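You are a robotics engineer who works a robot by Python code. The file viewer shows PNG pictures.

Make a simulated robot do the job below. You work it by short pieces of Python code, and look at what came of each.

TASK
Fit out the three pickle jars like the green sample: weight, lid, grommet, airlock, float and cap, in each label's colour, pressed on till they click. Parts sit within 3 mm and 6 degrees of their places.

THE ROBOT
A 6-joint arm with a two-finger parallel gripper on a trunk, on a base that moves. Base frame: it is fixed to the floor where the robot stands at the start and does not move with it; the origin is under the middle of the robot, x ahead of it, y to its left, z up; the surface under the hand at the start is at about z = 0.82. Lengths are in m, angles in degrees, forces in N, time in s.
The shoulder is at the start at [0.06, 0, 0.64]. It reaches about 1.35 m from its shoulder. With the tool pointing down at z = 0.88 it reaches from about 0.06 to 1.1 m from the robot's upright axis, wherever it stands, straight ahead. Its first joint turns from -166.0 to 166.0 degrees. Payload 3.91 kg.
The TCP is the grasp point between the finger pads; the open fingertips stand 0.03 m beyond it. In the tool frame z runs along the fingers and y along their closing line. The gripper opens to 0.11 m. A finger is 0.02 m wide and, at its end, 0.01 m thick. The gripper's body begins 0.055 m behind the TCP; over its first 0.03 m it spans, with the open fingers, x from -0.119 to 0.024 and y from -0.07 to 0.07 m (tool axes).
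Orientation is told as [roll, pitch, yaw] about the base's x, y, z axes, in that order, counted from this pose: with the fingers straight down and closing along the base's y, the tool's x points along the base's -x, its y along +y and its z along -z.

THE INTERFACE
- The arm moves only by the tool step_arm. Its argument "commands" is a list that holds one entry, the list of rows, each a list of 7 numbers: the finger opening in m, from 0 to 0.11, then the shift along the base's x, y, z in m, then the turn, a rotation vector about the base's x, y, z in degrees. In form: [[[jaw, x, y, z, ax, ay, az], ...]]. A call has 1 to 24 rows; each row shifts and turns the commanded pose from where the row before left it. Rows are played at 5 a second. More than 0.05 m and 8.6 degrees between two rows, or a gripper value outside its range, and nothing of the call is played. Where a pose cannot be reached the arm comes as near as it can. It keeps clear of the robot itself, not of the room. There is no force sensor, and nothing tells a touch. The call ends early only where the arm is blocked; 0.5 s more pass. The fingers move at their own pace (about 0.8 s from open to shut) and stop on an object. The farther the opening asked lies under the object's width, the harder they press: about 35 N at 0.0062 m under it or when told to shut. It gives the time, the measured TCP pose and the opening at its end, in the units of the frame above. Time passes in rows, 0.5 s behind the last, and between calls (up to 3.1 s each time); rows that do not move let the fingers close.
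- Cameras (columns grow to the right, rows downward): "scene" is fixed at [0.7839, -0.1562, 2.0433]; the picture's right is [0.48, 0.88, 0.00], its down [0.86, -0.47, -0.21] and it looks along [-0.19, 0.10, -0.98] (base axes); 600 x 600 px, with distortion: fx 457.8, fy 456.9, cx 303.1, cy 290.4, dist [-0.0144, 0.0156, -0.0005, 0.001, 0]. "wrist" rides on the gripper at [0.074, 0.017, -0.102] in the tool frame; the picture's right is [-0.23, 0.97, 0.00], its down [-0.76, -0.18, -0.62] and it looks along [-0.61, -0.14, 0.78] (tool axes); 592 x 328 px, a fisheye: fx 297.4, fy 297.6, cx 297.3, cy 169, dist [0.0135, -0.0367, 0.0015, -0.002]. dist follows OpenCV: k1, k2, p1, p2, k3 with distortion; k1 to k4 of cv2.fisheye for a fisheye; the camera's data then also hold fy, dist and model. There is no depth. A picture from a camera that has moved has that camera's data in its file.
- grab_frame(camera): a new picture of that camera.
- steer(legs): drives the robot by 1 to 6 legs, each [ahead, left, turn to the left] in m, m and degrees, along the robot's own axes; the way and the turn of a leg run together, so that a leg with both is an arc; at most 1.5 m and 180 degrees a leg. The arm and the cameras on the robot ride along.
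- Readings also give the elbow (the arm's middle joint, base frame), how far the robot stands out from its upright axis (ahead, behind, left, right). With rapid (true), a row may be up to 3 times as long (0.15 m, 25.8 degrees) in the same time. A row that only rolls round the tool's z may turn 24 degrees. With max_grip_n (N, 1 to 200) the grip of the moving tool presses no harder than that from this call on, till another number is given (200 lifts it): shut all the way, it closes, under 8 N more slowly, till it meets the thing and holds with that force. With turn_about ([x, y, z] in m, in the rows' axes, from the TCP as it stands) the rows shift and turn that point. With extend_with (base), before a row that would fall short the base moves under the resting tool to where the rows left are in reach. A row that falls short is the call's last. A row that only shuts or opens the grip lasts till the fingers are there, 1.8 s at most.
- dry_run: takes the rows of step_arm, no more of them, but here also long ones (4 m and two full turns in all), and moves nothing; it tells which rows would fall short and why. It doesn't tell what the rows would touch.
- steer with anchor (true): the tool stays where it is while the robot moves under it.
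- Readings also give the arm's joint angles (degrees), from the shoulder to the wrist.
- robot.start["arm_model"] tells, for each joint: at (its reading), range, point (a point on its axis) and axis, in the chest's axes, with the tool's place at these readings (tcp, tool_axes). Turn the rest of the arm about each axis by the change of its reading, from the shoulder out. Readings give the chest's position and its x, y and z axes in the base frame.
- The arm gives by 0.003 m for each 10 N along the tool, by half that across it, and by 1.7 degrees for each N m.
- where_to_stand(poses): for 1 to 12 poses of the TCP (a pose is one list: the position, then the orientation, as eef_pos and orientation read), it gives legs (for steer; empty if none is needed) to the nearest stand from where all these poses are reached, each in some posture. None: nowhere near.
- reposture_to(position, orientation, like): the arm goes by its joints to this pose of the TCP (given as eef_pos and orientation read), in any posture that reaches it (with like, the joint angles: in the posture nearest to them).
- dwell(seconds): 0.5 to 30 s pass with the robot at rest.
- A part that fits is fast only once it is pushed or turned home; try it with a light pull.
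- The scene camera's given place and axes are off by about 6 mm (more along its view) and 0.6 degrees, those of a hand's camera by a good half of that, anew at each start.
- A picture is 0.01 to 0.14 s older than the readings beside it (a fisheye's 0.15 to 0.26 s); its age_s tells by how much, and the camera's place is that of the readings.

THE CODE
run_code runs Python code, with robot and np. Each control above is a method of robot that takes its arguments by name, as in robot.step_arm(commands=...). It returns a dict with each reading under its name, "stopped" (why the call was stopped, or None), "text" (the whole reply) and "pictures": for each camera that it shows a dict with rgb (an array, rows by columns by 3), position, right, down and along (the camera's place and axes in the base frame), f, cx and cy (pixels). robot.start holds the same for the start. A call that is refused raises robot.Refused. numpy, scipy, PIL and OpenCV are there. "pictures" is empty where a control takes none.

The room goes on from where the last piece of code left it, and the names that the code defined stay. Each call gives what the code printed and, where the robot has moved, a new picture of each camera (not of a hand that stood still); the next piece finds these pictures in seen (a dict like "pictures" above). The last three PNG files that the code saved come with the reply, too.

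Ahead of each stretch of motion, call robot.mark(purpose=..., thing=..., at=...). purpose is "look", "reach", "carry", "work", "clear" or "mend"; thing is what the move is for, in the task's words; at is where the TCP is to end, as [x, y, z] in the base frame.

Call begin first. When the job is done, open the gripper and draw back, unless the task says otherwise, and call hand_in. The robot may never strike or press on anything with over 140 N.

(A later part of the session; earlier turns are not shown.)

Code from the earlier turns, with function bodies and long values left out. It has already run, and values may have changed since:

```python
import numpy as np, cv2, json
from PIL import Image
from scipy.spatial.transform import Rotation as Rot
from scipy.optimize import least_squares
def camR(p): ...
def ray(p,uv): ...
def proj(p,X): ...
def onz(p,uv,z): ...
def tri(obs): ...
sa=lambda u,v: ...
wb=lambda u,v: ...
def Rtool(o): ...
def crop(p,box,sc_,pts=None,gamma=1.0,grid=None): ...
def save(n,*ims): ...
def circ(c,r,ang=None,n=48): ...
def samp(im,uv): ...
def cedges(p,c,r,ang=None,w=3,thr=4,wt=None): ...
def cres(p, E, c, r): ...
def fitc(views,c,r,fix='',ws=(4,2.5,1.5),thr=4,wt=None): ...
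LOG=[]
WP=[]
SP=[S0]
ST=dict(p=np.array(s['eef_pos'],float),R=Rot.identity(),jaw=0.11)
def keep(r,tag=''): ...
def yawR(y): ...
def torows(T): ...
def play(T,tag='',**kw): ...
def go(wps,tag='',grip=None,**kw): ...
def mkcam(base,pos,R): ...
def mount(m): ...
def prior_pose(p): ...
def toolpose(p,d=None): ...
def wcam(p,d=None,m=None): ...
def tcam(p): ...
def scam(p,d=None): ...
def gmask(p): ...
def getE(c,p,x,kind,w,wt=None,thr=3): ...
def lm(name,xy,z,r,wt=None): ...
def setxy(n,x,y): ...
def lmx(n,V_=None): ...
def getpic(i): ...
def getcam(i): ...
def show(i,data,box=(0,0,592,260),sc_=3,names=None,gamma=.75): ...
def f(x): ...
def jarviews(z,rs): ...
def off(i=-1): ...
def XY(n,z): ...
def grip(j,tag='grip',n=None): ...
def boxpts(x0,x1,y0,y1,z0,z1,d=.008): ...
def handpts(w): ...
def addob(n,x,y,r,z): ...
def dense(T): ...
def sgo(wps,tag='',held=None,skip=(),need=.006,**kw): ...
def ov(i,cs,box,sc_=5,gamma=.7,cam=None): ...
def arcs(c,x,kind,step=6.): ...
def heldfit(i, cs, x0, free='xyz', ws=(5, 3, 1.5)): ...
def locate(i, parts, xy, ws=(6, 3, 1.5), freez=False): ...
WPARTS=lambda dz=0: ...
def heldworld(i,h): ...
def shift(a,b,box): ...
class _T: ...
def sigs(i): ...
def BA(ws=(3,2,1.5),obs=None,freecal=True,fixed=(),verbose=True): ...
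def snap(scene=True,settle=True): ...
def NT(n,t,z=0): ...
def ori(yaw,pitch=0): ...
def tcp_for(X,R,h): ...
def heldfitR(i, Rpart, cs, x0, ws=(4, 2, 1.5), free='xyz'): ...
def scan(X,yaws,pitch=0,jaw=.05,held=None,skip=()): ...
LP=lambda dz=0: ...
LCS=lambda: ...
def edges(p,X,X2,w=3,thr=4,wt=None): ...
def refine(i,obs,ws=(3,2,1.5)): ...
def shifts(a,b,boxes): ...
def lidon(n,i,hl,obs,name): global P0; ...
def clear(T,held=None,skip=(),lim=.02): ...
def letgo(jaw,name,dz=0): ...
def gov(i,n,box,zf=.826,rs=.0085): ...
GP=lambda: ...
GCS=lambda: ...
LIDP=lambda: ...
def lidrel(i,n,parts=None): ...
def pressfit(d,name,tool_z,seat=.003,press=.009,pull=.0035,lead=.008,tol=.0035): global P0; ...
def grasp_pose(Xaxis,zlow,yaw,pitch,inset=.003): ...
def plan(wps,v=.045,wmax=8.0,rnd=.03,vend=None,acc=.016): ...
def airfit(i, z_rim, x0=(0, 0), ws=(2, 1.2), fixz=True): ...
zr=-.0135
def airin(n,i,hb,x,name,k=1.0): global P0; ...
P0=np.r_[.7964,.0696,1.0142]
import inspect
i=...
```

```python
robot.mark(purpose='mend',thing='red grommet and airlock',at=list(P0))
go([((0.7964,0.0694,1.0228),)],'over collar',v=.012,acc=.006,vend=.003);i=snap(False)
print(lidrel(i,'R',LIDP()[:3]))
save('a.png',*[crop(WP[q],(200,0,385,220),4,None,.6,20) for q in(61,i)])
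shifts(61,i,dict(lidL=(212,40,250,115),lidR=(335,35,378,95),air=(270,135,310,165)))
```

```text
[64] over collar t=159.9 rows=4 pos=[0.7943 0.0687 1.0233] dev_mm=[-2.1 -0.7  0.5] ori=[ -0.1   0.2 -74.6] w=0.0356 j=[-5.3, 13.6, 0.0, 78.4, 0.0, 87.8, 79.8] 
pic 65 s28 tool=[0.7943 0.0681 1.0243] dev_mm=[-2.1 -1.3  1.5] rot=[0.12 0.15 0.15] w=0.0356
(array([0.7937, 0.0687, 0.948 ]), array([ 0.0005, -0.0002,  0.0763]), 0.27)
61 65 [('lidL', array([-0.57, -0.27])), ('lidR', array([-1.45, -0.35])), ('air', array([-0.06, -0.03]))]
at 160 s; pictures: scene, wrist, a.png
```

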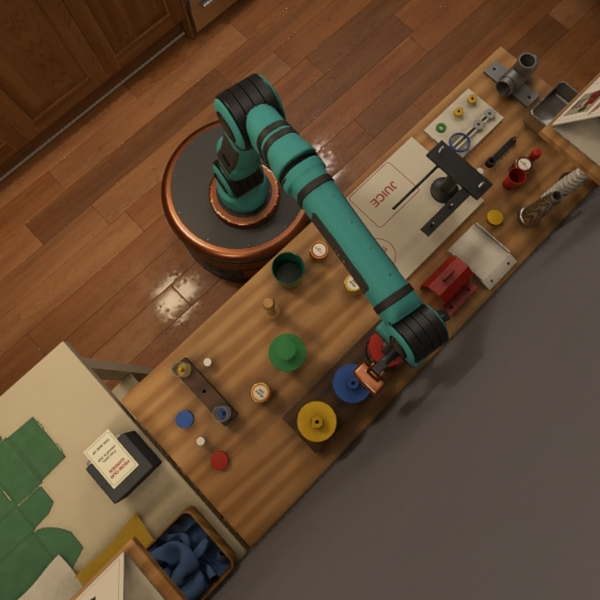

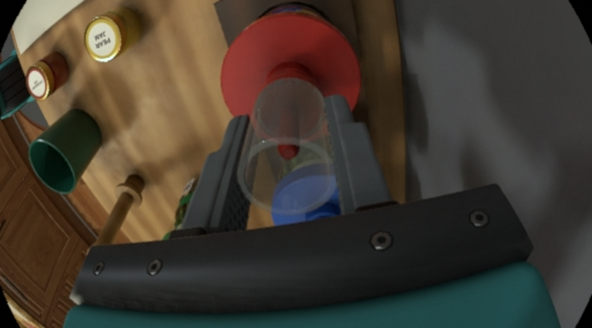

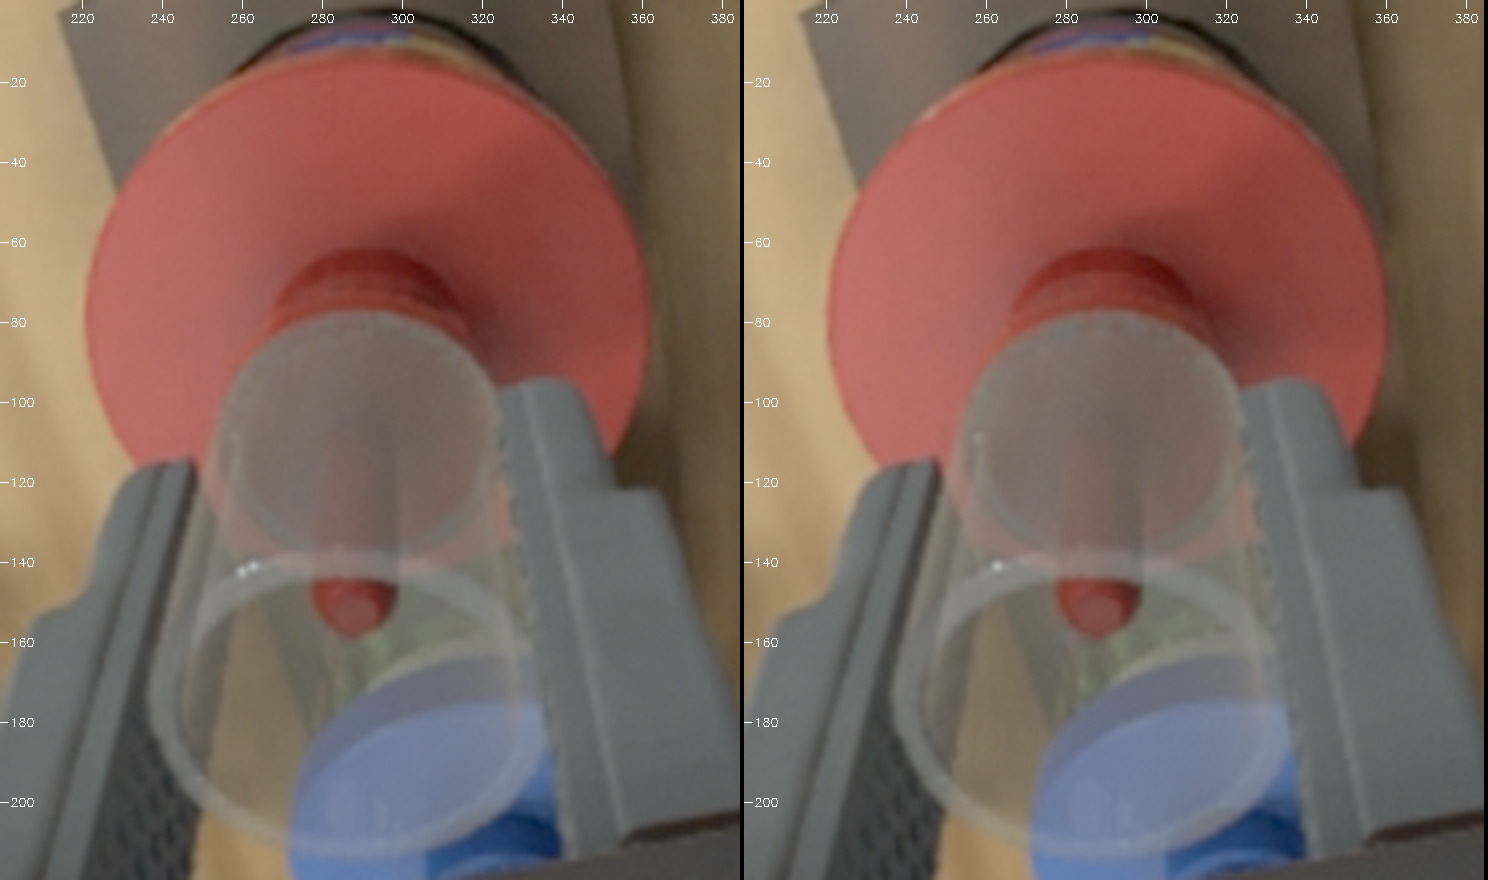

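```python
P0=np.array([0.7962,0.0695,1.0138])
robot.mark(purpose='mend',thing='red grommet and airlock',at=list(P0))
r=go([(P0+[0,0,-.001],)],'seat',v=.005,acc=.005,vend=.003)
if r['eef_pos'][2]>1.018:
    print('not down');snap(False)
else:
    go([(P0+[0,0,-.0115],)],'press',v=.004,acc=.004);a=snap(False)
    print(lidrel(a,'R',LIDP()[:3]))
    go([(P0+[0,0,-.001],)],'ease',v=.006,acc=.006)
    play([(P0+[0,0,-.001],ST['R'],0.0),(P0+[0,0,.001],ST['R'],0.0),(P0+[0,0,.003],ST['R'],0.0)],'light pull',max_grip_n=2);b=snap(False)
    print(lidrel(b,'R',LIDP()[:3]))
    shifts(a,b,dict(lidL=(212,40,250,115),lidR=(335,35,378,95),air=(270,135,310,165)))
    save('a.png',*[crop(WP[q],(200,0,385,220),4,None,.6,20) for q in(a,b)])
```

```text
[65] seat t=161.2 rows=3 pos=[0.7934 0.0672 1.015 ] dev_mm=[-2.8 -2.3  2.2] ori=[  0.    0.2 -74.5] w=0.0356 j=[-5.3, 13.5, 0.0, 79.5, 0.1, 86.8, 79.8] 
[65] press t=162.1 rows=3 pos=[0.793  0.0684 1.0147] dev_mm=[-3.2 -1.1 12.4] ori=[  0.1   0.1 -74.5] w=0.0356 j=[-5.2, 13.6, 0.0, 79.6, 0.2, 86.5, 79.7] 
pic 66 s28 tool=[0.7934 0.068  1.0147] dev_mm=[-2.8 -1.5 12.4] rot=[ 0.13 -0.04  0.15] w=0.0356
(array([0.7934, 0.0688, 0.947 ]), array([0.0006, 0.0001, 0.0677]), 0.37)
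[66] ease t=163.3 rows=2 pos=[0.7945 0.0671 1.0141] dev_mm=[-1.7 -2.4  1.3] ori=[ -0.2   0.  -74.7] w=0.0356 j=[-5.3, 13.6, 0.0, 79.4, 0.0, 87.0, 79.8] 
[66] light pull t=164.2 rows=3 pos=[0.7931 0.0675 1.0148] dev_mm=[-3.1 -2.  -2. ] ori=[ -0.2   0.  -74.7] w=0.036 j=[-5.3, 13.5, 0.0, 79.3, 0.0, 87.2, 79.8] 
pic 67 s28 tool=[0.7934 0.0679 1.0159] dev_mm=[-2.8 -1.6 -0.9] rot=[-0.01  0.22  0.08] w=0.036
(array([0.7935, 0.0687, 0.9456]), array([0.0007, 0.0005, 0.0703]), 0.42)
66 67 [('lidL', array([ 1.63, -1.58])), ('lidR', array([ 0.29, -0.92])), ('air', array([ 0.04, -0.16]))]
at 165 s; pictures: scene, wrist, a.png
```

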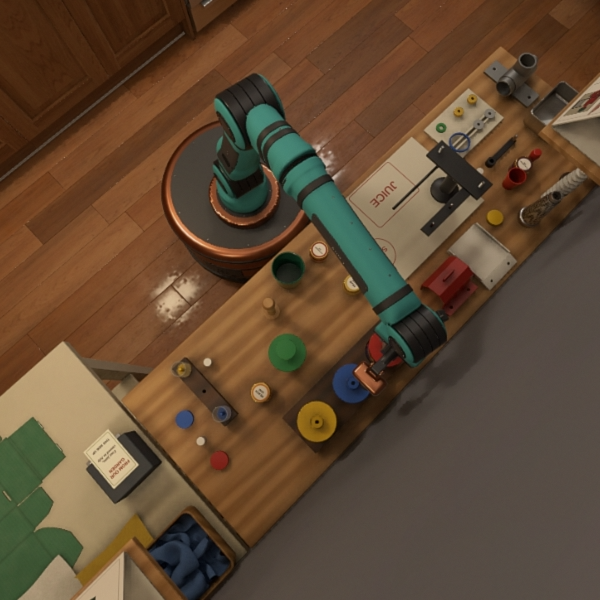

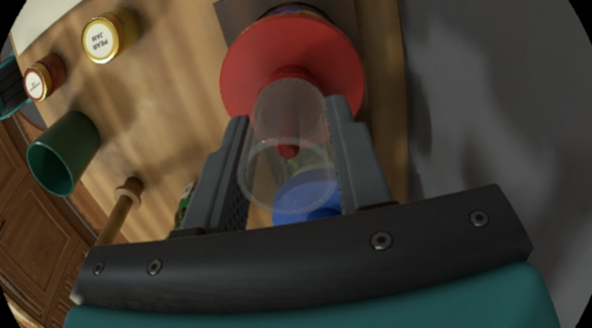

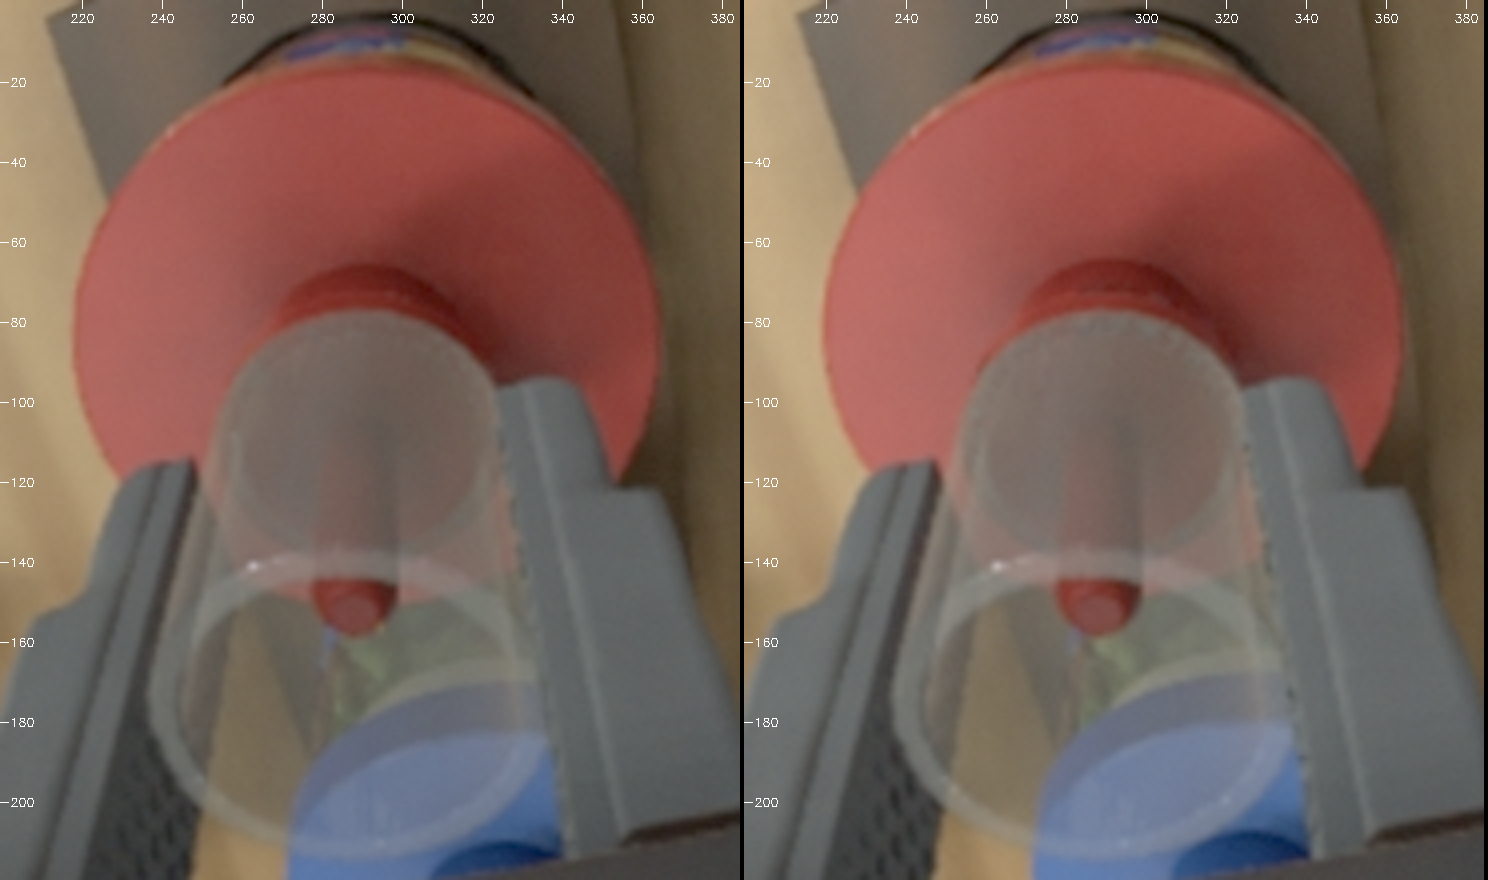

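```python
def flow(a,b,mask,n=300):
    A=cv2.cvtColor(WP[a]['rgb'],cv2.COLOR_RGB2GRAY);B=cv2.cvtColor(WP[b]['rgb'],cv2.COLOR_RGB2GRAY)
    p=cv2.goodFeaturesToTrack(A,n,.01,5,mask=mask,blockSize=5)
    q,st,er=cv2.calcOpticalFlowPyrLK(A,B,p,None,winSize=(17,17),maxLevel=2,criteria=(3,50,.001))
    k=st.ravel()>0
    return p.reshape(-1,2)[k],q.reshape(-1,2)[k]
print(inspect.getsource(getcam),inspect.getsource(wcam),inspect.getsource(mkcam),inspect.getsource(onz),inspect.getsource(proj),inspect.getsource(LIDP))
for i,p in enumerate(WP):
    if 'e' in p and i>=30: print(i,p['e']['t'],np.round(p['e']['cp'],4),np.round((toolpose(p)[0]-p['e']['cp'])*1e3,1),np.round((p['e']['pos']-p['e']['cp'])*1e3,1))
```

```text
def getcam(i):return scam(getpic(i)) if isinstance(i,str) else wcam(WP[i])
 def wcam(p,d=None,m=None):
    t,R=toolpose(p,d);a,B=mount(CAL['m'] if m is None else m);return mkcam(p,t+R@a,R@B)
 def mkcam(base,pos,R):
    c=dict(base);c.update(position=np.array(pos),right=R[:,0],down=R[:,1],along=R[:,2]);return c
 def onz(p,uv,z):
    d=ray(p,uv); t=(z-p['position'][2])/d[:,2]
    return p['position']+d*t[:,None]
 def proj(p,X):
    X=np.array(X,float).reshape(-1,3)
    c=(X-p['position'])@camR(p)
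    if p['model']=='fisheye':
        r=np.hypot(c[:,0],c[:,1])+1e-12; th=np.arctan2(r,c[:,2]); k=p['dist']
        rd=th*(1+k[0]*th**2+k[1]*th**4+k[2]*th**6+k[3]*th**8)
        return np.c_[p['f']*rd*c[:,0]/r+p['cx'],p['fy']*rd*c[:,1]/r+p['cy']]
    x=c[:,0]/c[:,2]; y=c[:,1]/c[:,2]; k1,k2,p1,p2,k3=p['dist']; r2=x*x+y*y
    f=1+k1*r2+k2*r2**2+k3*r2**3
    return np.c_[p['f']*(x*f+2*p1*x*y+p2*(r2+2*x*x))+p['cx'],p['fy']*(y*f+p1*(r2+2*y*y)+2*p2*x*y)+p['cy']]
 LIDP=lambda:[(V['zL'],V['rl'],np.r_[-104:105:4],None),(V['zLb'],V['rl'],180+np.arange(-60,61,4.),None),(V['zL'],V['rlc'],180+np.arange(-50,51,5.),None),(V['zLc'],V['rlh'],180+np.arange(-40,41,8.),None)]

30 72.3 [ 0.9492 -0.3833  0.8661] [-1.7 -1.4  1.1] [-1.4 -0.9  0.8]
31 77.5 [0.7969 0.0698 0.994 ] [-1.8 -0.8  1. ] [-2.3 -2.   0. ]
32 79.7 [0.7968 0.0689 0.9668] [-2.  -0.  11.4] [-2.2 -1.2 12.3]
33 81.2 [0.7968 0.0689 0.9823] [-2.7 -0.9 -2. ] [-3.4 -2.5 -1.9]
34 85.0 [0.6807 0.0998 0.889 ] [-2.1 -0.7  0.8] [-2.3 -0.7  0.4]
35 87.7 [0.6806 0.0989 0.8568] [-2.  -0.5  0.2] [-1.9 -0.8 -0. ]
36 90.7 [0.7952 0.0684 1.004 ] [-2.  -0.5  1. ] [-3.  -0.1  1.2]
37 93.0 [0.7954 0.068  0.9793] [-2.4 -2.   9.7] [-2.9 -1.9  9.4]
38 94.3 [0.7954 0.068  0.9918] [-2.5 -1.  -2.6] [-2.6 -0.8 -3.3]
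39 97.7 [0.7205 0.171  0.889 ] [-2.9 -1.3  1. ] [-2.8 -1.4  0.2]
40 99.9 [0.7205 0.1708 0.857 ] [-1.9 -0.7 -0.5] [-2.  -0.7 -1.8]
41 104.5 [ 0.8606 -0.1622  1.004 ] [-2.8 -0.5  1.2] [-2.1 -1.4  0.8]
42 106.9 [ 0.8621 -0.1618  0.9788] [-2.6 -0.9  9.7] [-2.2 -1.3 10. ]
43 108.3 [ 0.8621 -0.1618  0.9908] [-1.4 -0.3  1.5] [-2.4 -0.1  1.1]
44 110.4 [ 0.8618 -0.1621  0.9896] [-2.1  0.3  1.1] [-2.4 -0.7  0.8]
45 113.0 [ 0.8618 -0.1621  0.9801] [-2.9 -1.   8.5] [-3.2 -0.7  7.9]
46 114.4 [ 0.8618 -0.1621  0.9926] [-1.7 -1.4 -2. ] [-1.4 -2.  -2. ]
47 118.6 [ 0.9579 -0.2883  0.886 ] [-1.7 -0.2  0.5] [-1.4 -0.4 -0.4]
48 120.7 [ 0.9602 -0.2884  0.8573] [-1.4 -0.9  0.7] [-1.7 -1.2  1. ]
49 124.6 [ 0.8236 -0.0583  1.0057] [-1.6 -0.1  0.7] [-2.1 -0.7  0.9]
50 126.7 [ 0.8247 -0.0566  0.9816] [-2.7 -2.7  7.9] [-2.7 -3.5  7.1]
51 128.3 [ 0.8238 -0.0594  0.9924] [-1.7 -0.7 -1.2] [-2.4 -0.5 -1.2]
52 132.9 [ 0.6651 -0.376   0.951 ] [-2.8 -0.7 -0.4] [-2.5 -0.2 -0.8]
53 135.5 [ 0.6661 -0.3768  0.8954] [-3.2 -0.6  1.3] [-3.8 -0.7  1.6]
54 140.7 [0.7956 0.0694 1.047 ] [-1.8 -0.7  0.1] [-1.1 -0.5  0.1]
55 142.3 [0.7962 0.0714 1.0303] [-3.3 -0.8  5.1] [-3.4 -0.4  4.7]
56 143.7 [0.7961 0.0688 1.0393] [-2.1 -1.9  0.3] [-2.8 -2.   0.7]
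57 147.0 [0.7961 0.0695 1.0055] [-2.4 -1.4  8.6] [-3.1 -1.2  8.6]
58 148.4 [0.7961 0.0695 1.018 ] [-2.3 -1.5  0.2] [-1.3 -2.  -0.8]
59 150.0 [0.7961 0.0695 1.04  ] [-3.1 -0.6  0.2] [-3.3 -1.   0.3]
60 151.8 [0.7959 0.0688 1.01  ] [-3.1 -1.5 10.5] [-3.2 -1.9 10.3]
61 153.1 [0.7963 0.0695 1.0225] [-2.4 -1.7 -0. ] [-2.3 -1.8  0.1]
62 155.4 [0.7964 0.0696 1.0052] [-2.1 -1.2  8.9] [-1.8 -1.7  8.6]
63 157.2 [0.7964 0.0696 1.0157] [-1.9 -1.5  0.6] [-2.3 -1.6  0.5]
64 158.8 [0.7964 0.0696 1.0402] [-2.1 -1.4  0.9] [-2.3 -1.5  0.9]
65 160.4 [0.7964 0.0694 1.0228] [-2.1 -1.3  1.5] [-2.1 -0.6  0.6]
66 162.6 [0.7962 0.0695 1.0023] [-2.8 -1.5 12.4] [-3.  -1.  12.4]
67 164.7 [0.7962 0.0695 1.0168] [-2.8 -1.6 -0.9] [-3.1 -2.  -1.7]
at 165 s; pictures: none, as the robot has not moved
```

```python
def ego(a,b,polys,zs):
    # motion of the camera from picture a to b, by features on planes of known height
    ca=getcam(a);Xs=[];Us=[]
    for pl,z in zip(polys,zs):
        m=np.zeros((328,592),np.uint8);cv2.fillPoly(m,[np.array(pl,np.int32)],255)
        try:p,q=flow(a,b,m)
        except Exception:continue
        Xs.append(onz(ca,p,z));Us.append(q)
    X=np.vstack(Xs);U=np.vstack(Us)
    def cam(y):return mkcam(ca,ca['position']+y[:3],Rot.from_rotvec(y[3:]).as_matrix()@camR(ca))
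    o=least_squares(lambda y:np.r_[(proj(cam(y),X)-U).ravel(),y[3:]/.003*.3],np.zeros(6),loss='cauchy',f_scale=.2,x_scale=.001)
    t,R=toolpose(WP[a]);dt=o.x[:3]+np.cross(o.x[3:],t-ca['position'])
    return np.round(dt*1e3,2),np.round(np.degrees(o.x[3:]),3),len(X),round(float(np.median(np.abs(o.fun))),2),cam(o.x)
POL=[[(130,5),(205,5),(205,120),(170,170),(150,160),(120,100),(145,50)],[(95,25),(125,25),(125,55),(95,55)],[(30,62),(52,62),(52,92),(30,92)],[(372,5),(398,5),(400,170),(385,170)],[(35,140),(80,140),(80,190),(35,190)]]
ZS=[.82,.885,.885,.82,.92]
for a,b in[(57,58),(62,63),(66,67),(57,66),(62,66),(61,65)]:
    g=ego(a,b,POL,ZS);print(a,b,g[:4])
    shifts(a,b,dict(lidL=(212,40,250,115),lidR=(335,35,378,95),lidT=(262,5,320,28),label=(268,3,310,14),air=(270,135,310,165),base=(262,70,315,90),blue=(275,172,325,205)))
for a,b in[(37,38),(42,43),(45,46)]:
    print(a,b,lidrel(a,'R' if a==37 else 'Y')[1],lidrel(b,'R' if a==37 else 'Y')[1])
```

```text
57 58 (array([0.19, 0.19, 3.59]), array([ 0.04 ,  0.178, -0.036]), 281, 0.22)
57 58 [('lidL', array([ 1.54, -0.93])), ('lidR', array([-0.43, -0.41])), ('lidT', array([ 0.59, -0.01])), ('label', array([0.47, 0.02])), ('air', array([ 0.11, -0.26])), ('base', array([ 0.42, -0.04])), ('blue', array([ 0.37, -2.58]))]
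62 63 (array([-0.42,  0.97,  0.51]), array([-0.274,  0.185,  0.044]), 174, 2.9)
62 63 [('lidL', array([ 0.72, -0.53])), ('lidR', array([-0.85, -0.14])), ('lidT', array([-0.12,  0.25])), ('label', array([-0.13,  0.2 ])), ('air', array([ 0.06, -0.15])), ('base', array([-0.09, -0.04])), ('blue', array([ 0.04, -1.6 ]))]
66 67 (array([-0.16, -1.13,  4.05]), array([0.38 , 0.057, 0.003]), 262, 7.13)
66 67 [('lidL', array([ 1.63, -1.58])), ('lidR', array([ 0.29, -0.92])), ('lidT', array([ 0.86, -0.67])), ('label', array([ 0.93, -0.68])), ('air', array([ 0.04, -0.16])), ('base', array([ 0.29, -0.16])), ('blue', array([ 0.61, -2.36]))]
57 66 (array([ 0.06,  0.65, -0.73]), array([-0.097,  0.18 ,  0.127]), 242, 1.71)
57 66 [('lidL', array([-0.12, -0.22])), ('lidR', array([-0.02, -0.21])), ('lidT', array([0.03, 0.11])), ('label', array([-0.04,  0.17])), ('air', array([ 0.05, -0.04])), ('base', array([0.16, 0.08])), ('blue', array([-0.07,  0.09]))]
62 66 (array([-0.52,  0.37, -1.12]), array([-0.218, -0.046, -0.021]), 168, 3.11)
62 66 [('lidL', array([0.01, 0.03])), ('lidR', array([-0.21, -0.1 ])), ('lidT', array([-0.23,  0.21])), ('label', array([-0.3 ,  0.19])), ('air', array([ 0.03, -0.01])), ('base', array([0.04, 0.08])), ('blue', array([0.07, 0.05]))]
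61 65 (array([ 0.89, -0.35,  0.85]), array([ 0.123,  0.05 , -0.064]), 278, 0.73)
61 65 [('lidL', array([-0.57, -0.27])), ('lidR', array([-1.45, -0.35])), ('lidT', array([-0.78,  0.23])), ('label', array([-0.96,  0.24])), ('air', array([-0.06, -0.03])), ('base', array([-0.68, -0.1 ])), ('blue', array([-0.27, -0.81]))]
37 38 [ 0.0015 -0.      0.0426] [ 0.0015 -0.      0.0428]
42 43 [0.0001 0.0001 0.0419] [-0.0005 -0.0007  0.0449]
45 46 [-0.0004  0.0002  0.0423] [-0.0005  0.0002  0.0425]
at 165 s; pictures: none, as the robot has not moved
```

```python
def avgpic(n=8):
    ims=[robot.grab_frame(camera='wrist')['pictures']['wrist']['rgb'].astype(float) for _ in range(n)]
    return np.mean(ims,0)
def zoom(im,box,s=10,lo=None,hi=None,ch=None):
    im=im['rgb'] if isinstance(im,dict) else im
    x0,y0,x1,y1=box;c=im[y0:y1,x0:x1].astype(np.float32)
    if ch is not None:c=np.repeat(c[...,ch:ch+1],3,2)
    lo=np.percentile(c,1) if lo is None else lo;hi=np.percentile(c,99.5) if hi is None else hi
    c=cv2.resize((c-lo)/(hi-lo),None,fx=s,fy=s,interpolation=cv2.INTER_CUBIC).clip(0,1)
    return (c*255).astype(np.uint8)
bx=(255,55,330,115)
r1=np.hstack([zoom(WP[q],bx,8,ch=0) for q in(57,58,61)]);r2=np.hstack([zoom(WP[q],bx,8,ch=0) for q in(66,67,63)])
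Image.fromarray(np.vstack([r1,r2])).save('a.png')
print(airfit(66,-0.0135,x0=(0,0),ws=(1.5,1.2))[:2],airfit(67,-0.0135,x0=(0,0),ws=(1.5,1.2))[:2],airfit(64,-0.0135,x0=(0,0),ws=(1.5,1.2))[:2])
```

```text
(array([-0.    , -0.0003, -0.0135]), array([0.0005, 0.0001, 0.0497])) (array([-0.    , -0.0004, -0.0135]), array([0.0005, 0.0001, 0.0497])) (array([ 0.    , -0.0003, -0.0135]), array([ 0.0003, -0.    ,  0.0497]))
at 165 s; pictures: a.png
```

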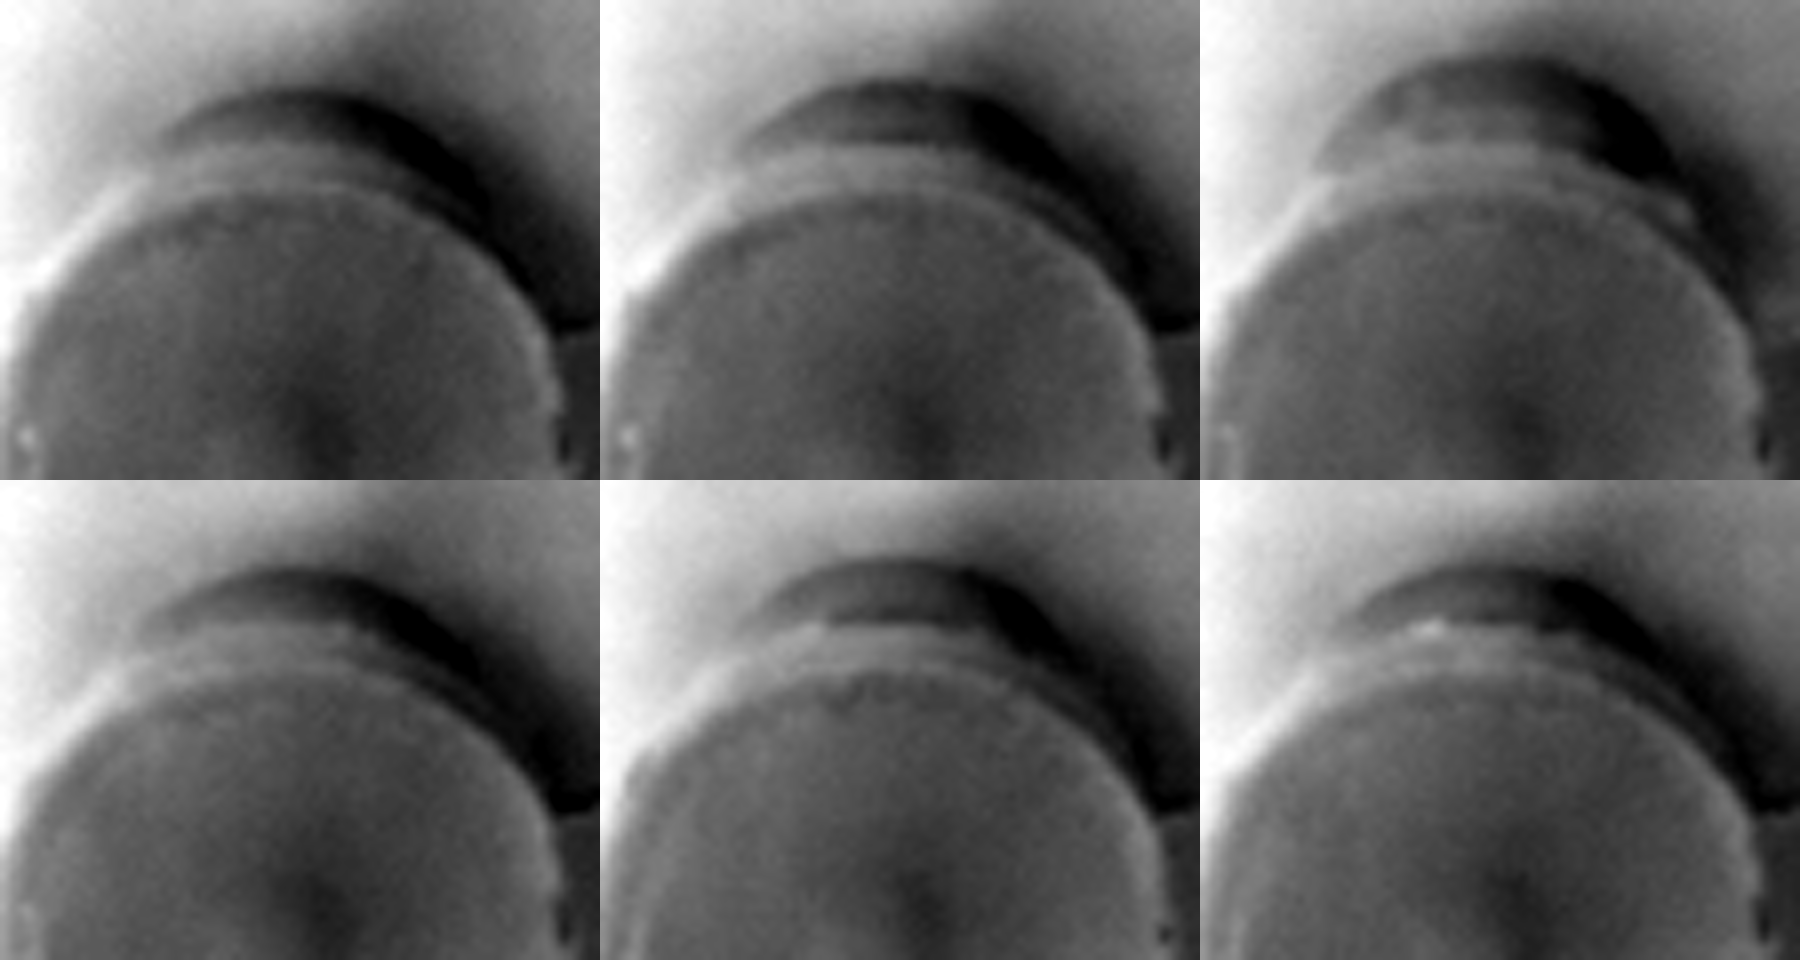

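```python
bx=(245,35,340,125)
r1=np.hstack([zoom(WP[q],bx,6,0,200) for q in(53,54,56)]);r2=np.hstack([zoom(WP[q],bx,6,0,200) for q in(55,59,64)])
Image.fromarray(np.vstack([r1,r2])).save('a.png')
r1=np.hstack([zoom(WP[q],bx,6,ch=0) for q in(53,54,56)]);r2=np.hstack([zoom(WP[q],bx,6,ch=0) for q in(55,59,64)])
Image.fromarray(np.vstack([r1,r2])).save('b.png')
```

```text
at 165 s; pictures: a.png, b.png
```

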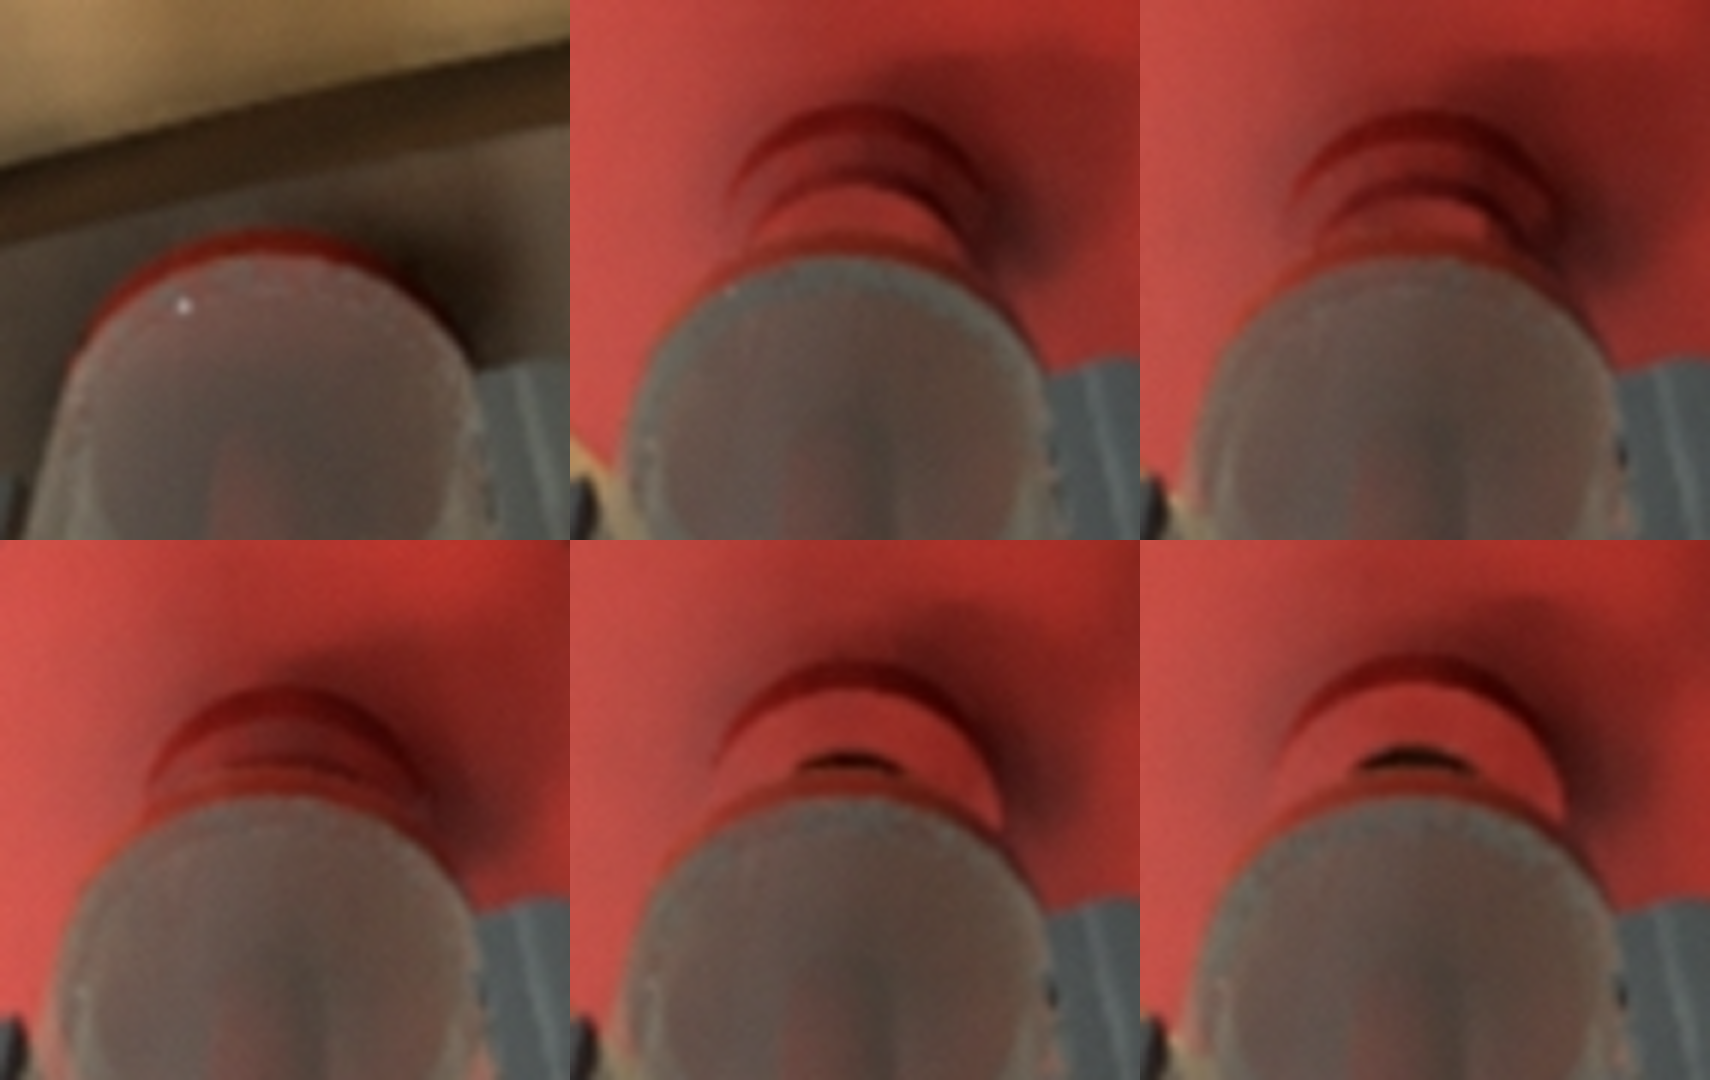

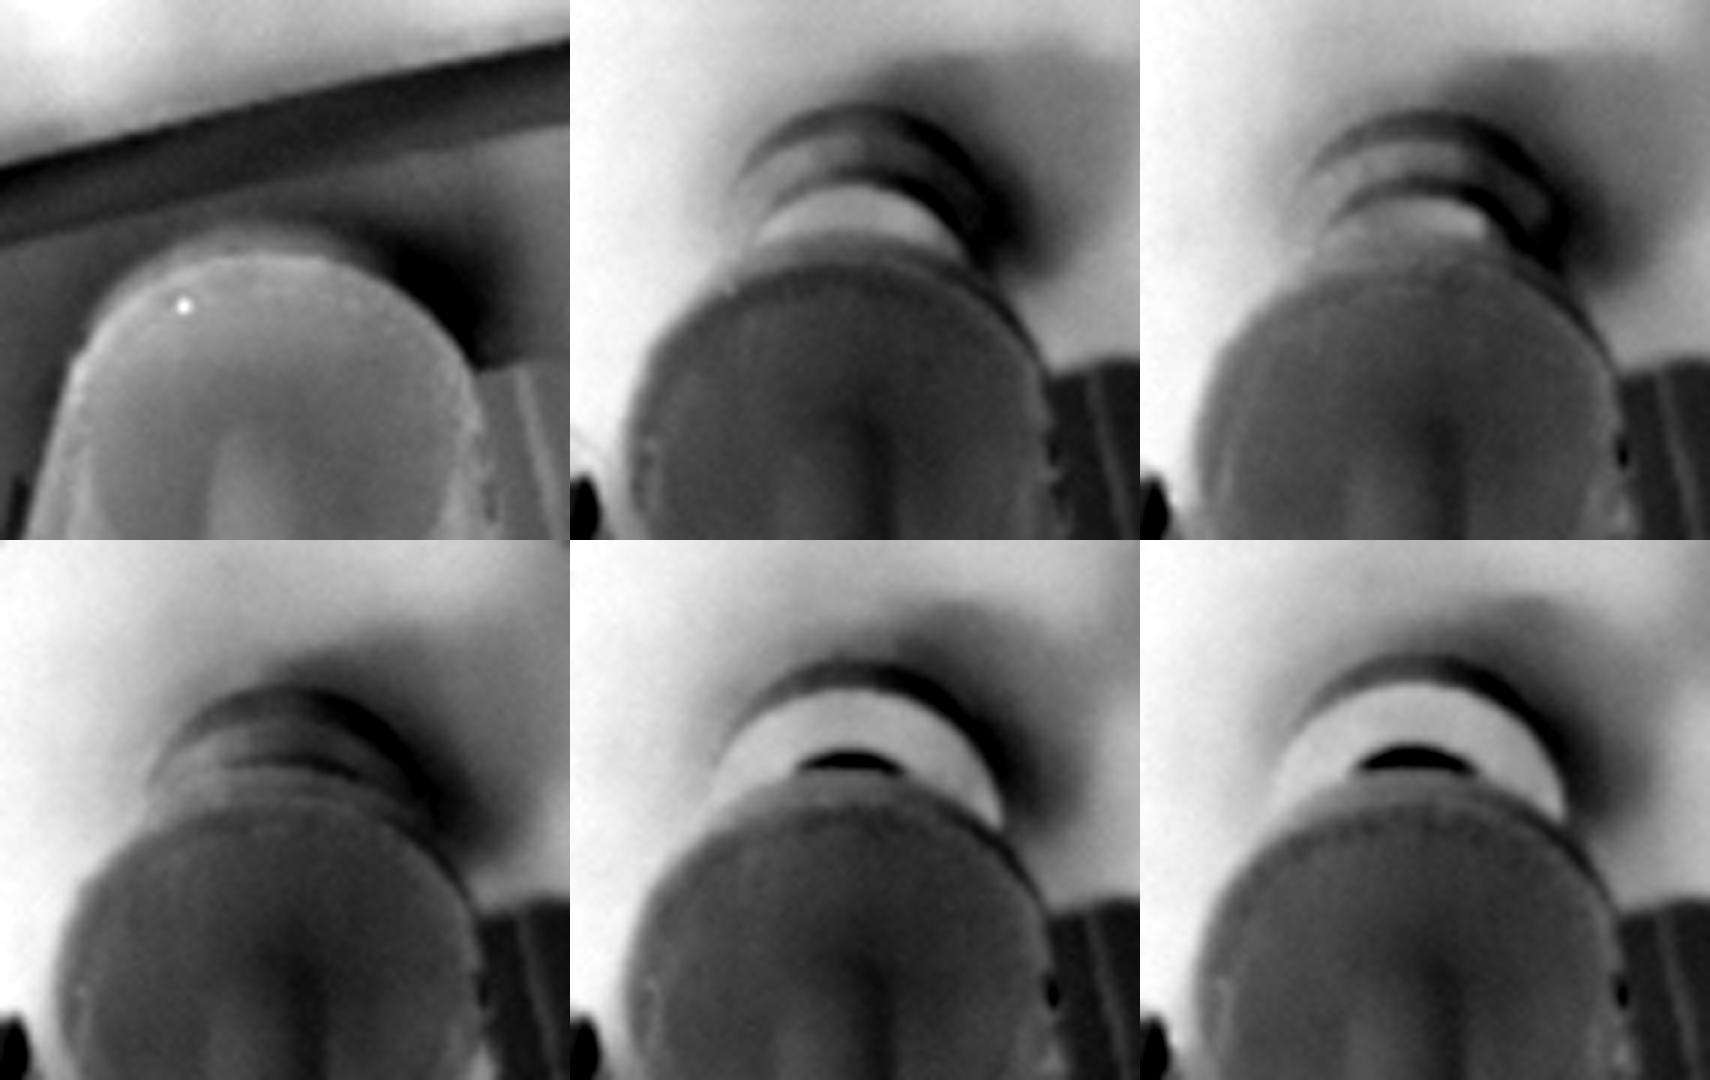

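```python
robot.mark(purpose='mend',thing='red grommet and airlock',at=list(P0+[0,0,.045]))
go([(P0+[0,0,.045],)],'lift clear',v=.02,acc=.008);i=snap(True)
print(lidrel(i,'R',LIDP()[:3]),airfit(i,-0.0135,x0=(0,0),ws=(1.5,1.2))[:2])
save('a.png',crop(WP[i],(200,0,385,220),6,None,.7,20))
```

```text
[67] lift clear t=166.0 rows=4 pos=[0.7939 0.0681 1.0588] dev_mm=[-2.3 -1.4  0. ] ori=[ -0.2   0.  -74.7] w=0.036 j=[-5.3, 13.8, 0.0, 74.4, 0.0, 91.7, 79.8] 
pic 68 s29 tool=[0.7939 0.0687 1.059 ] dev_mm=[-2.3 -0.8  0.2] rot=[-0.03  0.2   0.07] w=0.036
(array([0.7937, 0.0689, 0.9459]), array([0.0002, 0.0003, 0.1131]), 0.25) (array([-0.0001, -0.0001, -0.0135]), array([0.0003, 0.    , 0.0497]))
at 166 s; pictures: scene, wrist, a.png
```

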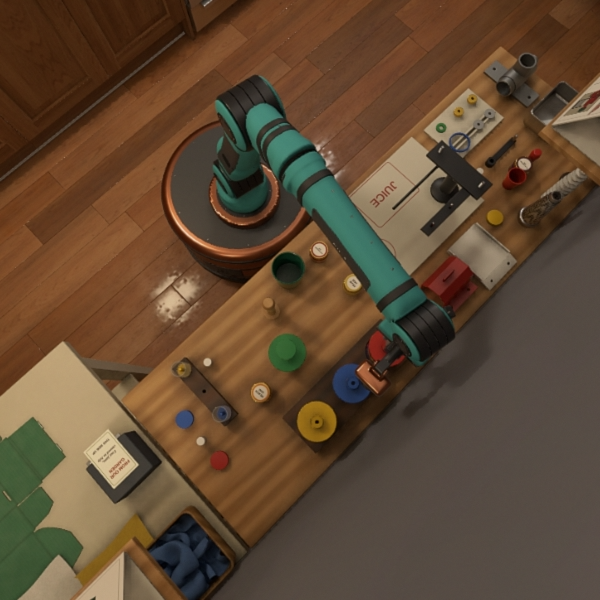

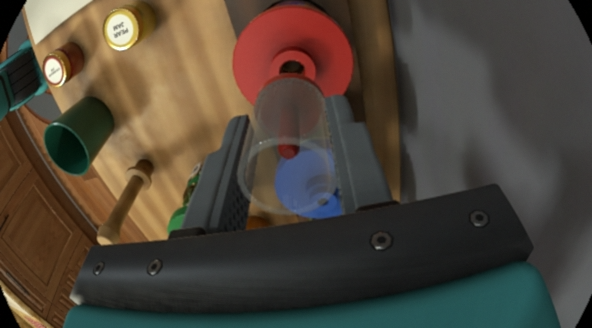

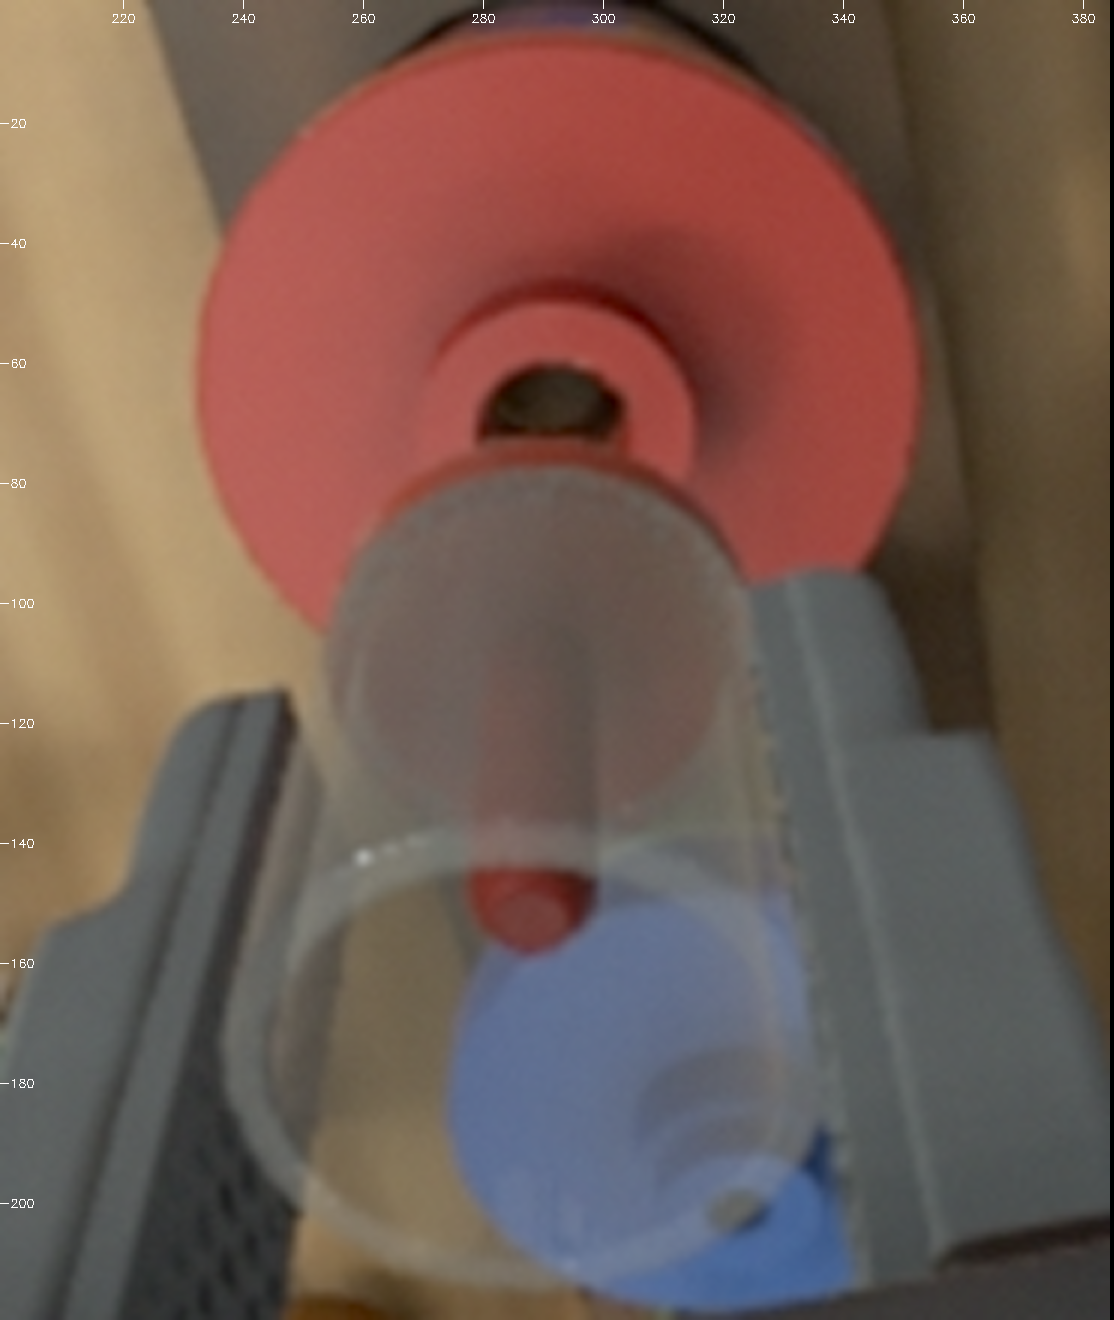

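```python
robot.mark(purpose='mend',thing='red grommet and airlock',at=list(P0))
go([((0.7962,0.0695,1.0228),)],'over collar',v=.016,acc=.008,vend=.003);i=snap(False)
print(lidrel(i,'R',LIDP()[:3]),airfit(i,-0.0135,x0=(0,0),ws=(1.5,1.2))[:2])
shifts(61,i,dict(lidL=(212,40,250,115),lidR=(335,35,378,95),lidT=(262,5,320,28),air=(270,135,310,165),base=(262,76,315,95)))
shifts(65,i,dict(lidL=(212,40,250,115),lidR=(335,35,378,95),lidT=(262,5,320,28),air=(270,135,310,165),base=(262,76,315,95)))
```

```text
[68] over collar t=167.8 rows=5 pos=[0.7931 0.0682 1.0229] dev_mm=[-3.1 -1.3  0.1] ori=[ -0.2   0.  -74.7] w=0.036 j=[-5.3, 13.5, 0.0, 78.5, 0.0, 88.0, 79.8] 
pic 69 s29 tool=[0.7934 0.0679 1.0235] dev_mm=[-2.8 -1.6  0.7] rot=[-0.05  0.23  0.08] w=0.036
(array([0.7935, 0.0687, 0.946 ]), array([0.0007, 0.0006, 0.0775]), 0.27) (array([-0.    , -0.0003, -0.0135]), array([0.0004, 0.    , 0.0497]))
61 69 [('lidL', array([ 0.97, -1.22])), ('lidR', array([ 0.31, -1.04])), ('lidT', array([ 0.63, -0.65])), ('air', array([ 0.02, -0.1 ])), ('base', array([0.23, 0.16]))]
65 69 [('lidL', array([ 1.54, -1.12])), ('lidR', array([ 1.79, -0.67])), ('lidT', array([ 1.43, -0.75])), ('air', array([ 0.04, -0.06])), ('base', array([0.65, 0.27]))]
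at 168 s; pictures: scene, wrist
```

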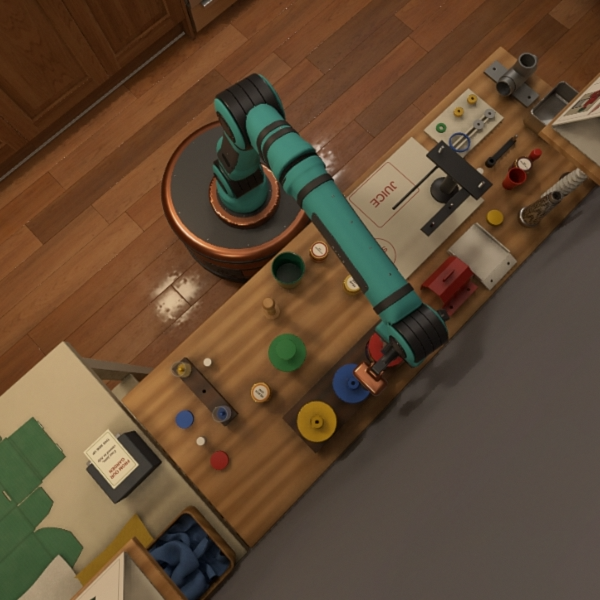

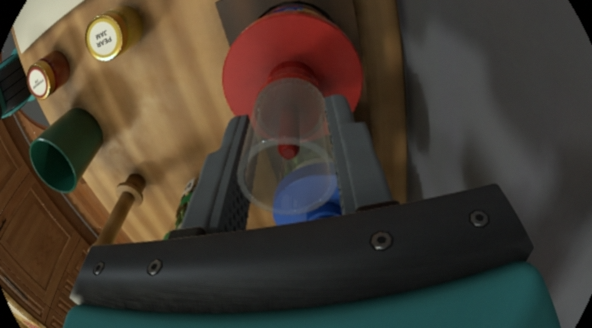

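```python
P0=np.array([0.7966,0.0699,1.0135]);R_=ST['R']
robot.mark(purpose='mend',thing='red grommet and airlock',at=list(P0))
r=play([(P0+[0,0,dz],R_,0.0) for dz in(.008,.005,.002,-.0005)],'seat');a0=snap(False)
X,rel,_=lidrel(a0,'R',LIDP()[:3]);print(rel)
BX=dict(lidL=(212,40,250,115),lidR=(335,35,378,95),lidT=(262,5,320,28),air=(270,135,310,165),base=(262,76,315,95))
shifts(i,a0,BX);shifts(66,a0,BX)
if rel[2]<.0695 and abs(shift(WP[i],WP[a0],BX['air'])[1])<.6:
    r=play([(P0+[0,0,dz],R_,0.0) for dz in(-.003,-.006,-.009)],'press, sliding',max_grip_n=7);a=snap(False)
    print(lidrel(a,'R',LIDP()[:3]));shifts(a0,a,BX)
    save('a.png',*[crop(WP[q],(200,0,385,240),4,None,.6,20) for q in(a0,a)])
```

```text
[69] seat t=169.2 rows=4 pos=[0.7948 0.0676 1.0147] dev_mm=[-1.8 -2.3  1.7] ori=[ -0.2   0.  -74.7] w=0.036 j=[-5.3, 13.5, 0.0, 79.4, 0.0, 87.1, 79.9] 
pic 70 s29 tool=[0.7946 0.0674 1.0151] dev_mm=[-2.  -2.5  2.1] rot=[0.04 0.28 0.02] w=0.036
[0.0005 0.0002 0.0691]
69 70 [('lidL', array([-3.45,  2.99])), ('lidR', array([1.81, 4.25])), ('lidT', array([-0.54,  1.87])), ('air', array([-0.16,  0.24])), ('base', array([-0.39, -0.1 ]))]
66 70 [('lidL', array([ 0.75, -0.69])), ('lidR', array([ 0.16, -0.43])), ('lidT', array([ 0.66, -0.07])), ('air', array([ 0.05, -0.1 ])), ('base', array([-0.05,  0.02]))]
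[70] press, sliding t=170.8 rows=3 pos=[0.7934 0.0674 1.0095] dev_mm=[-3.2 -2.5  5. ] ori=[ -0.1   0.  -74.7] w=0.036 j=[-5.3, 13.6, 0.0, 80.1, 0.0, 86.2, 79.9] 
pic 71 s29 tool=[0.794  0.0681 1.0093] dev_mm=[-2.6 -1.8  4.8] rot=[-0.05  0.1   0.06] w=0.036
(array([0.7941, 0.0684, 0.9474]), array([0.0002, 0.0003, 0.0619]), 0.36)
70 71 [('lidL', array([-2.42,  2.11])), ('lidR', array([0.12, 0.32])), ('lidT', array([-0.65,  1.47])), ('air', array([-0.12,  9.47])), ('base', array([-0.24,  4.32]))]
at 171 s; pictures: scene, wrist, a.png
```

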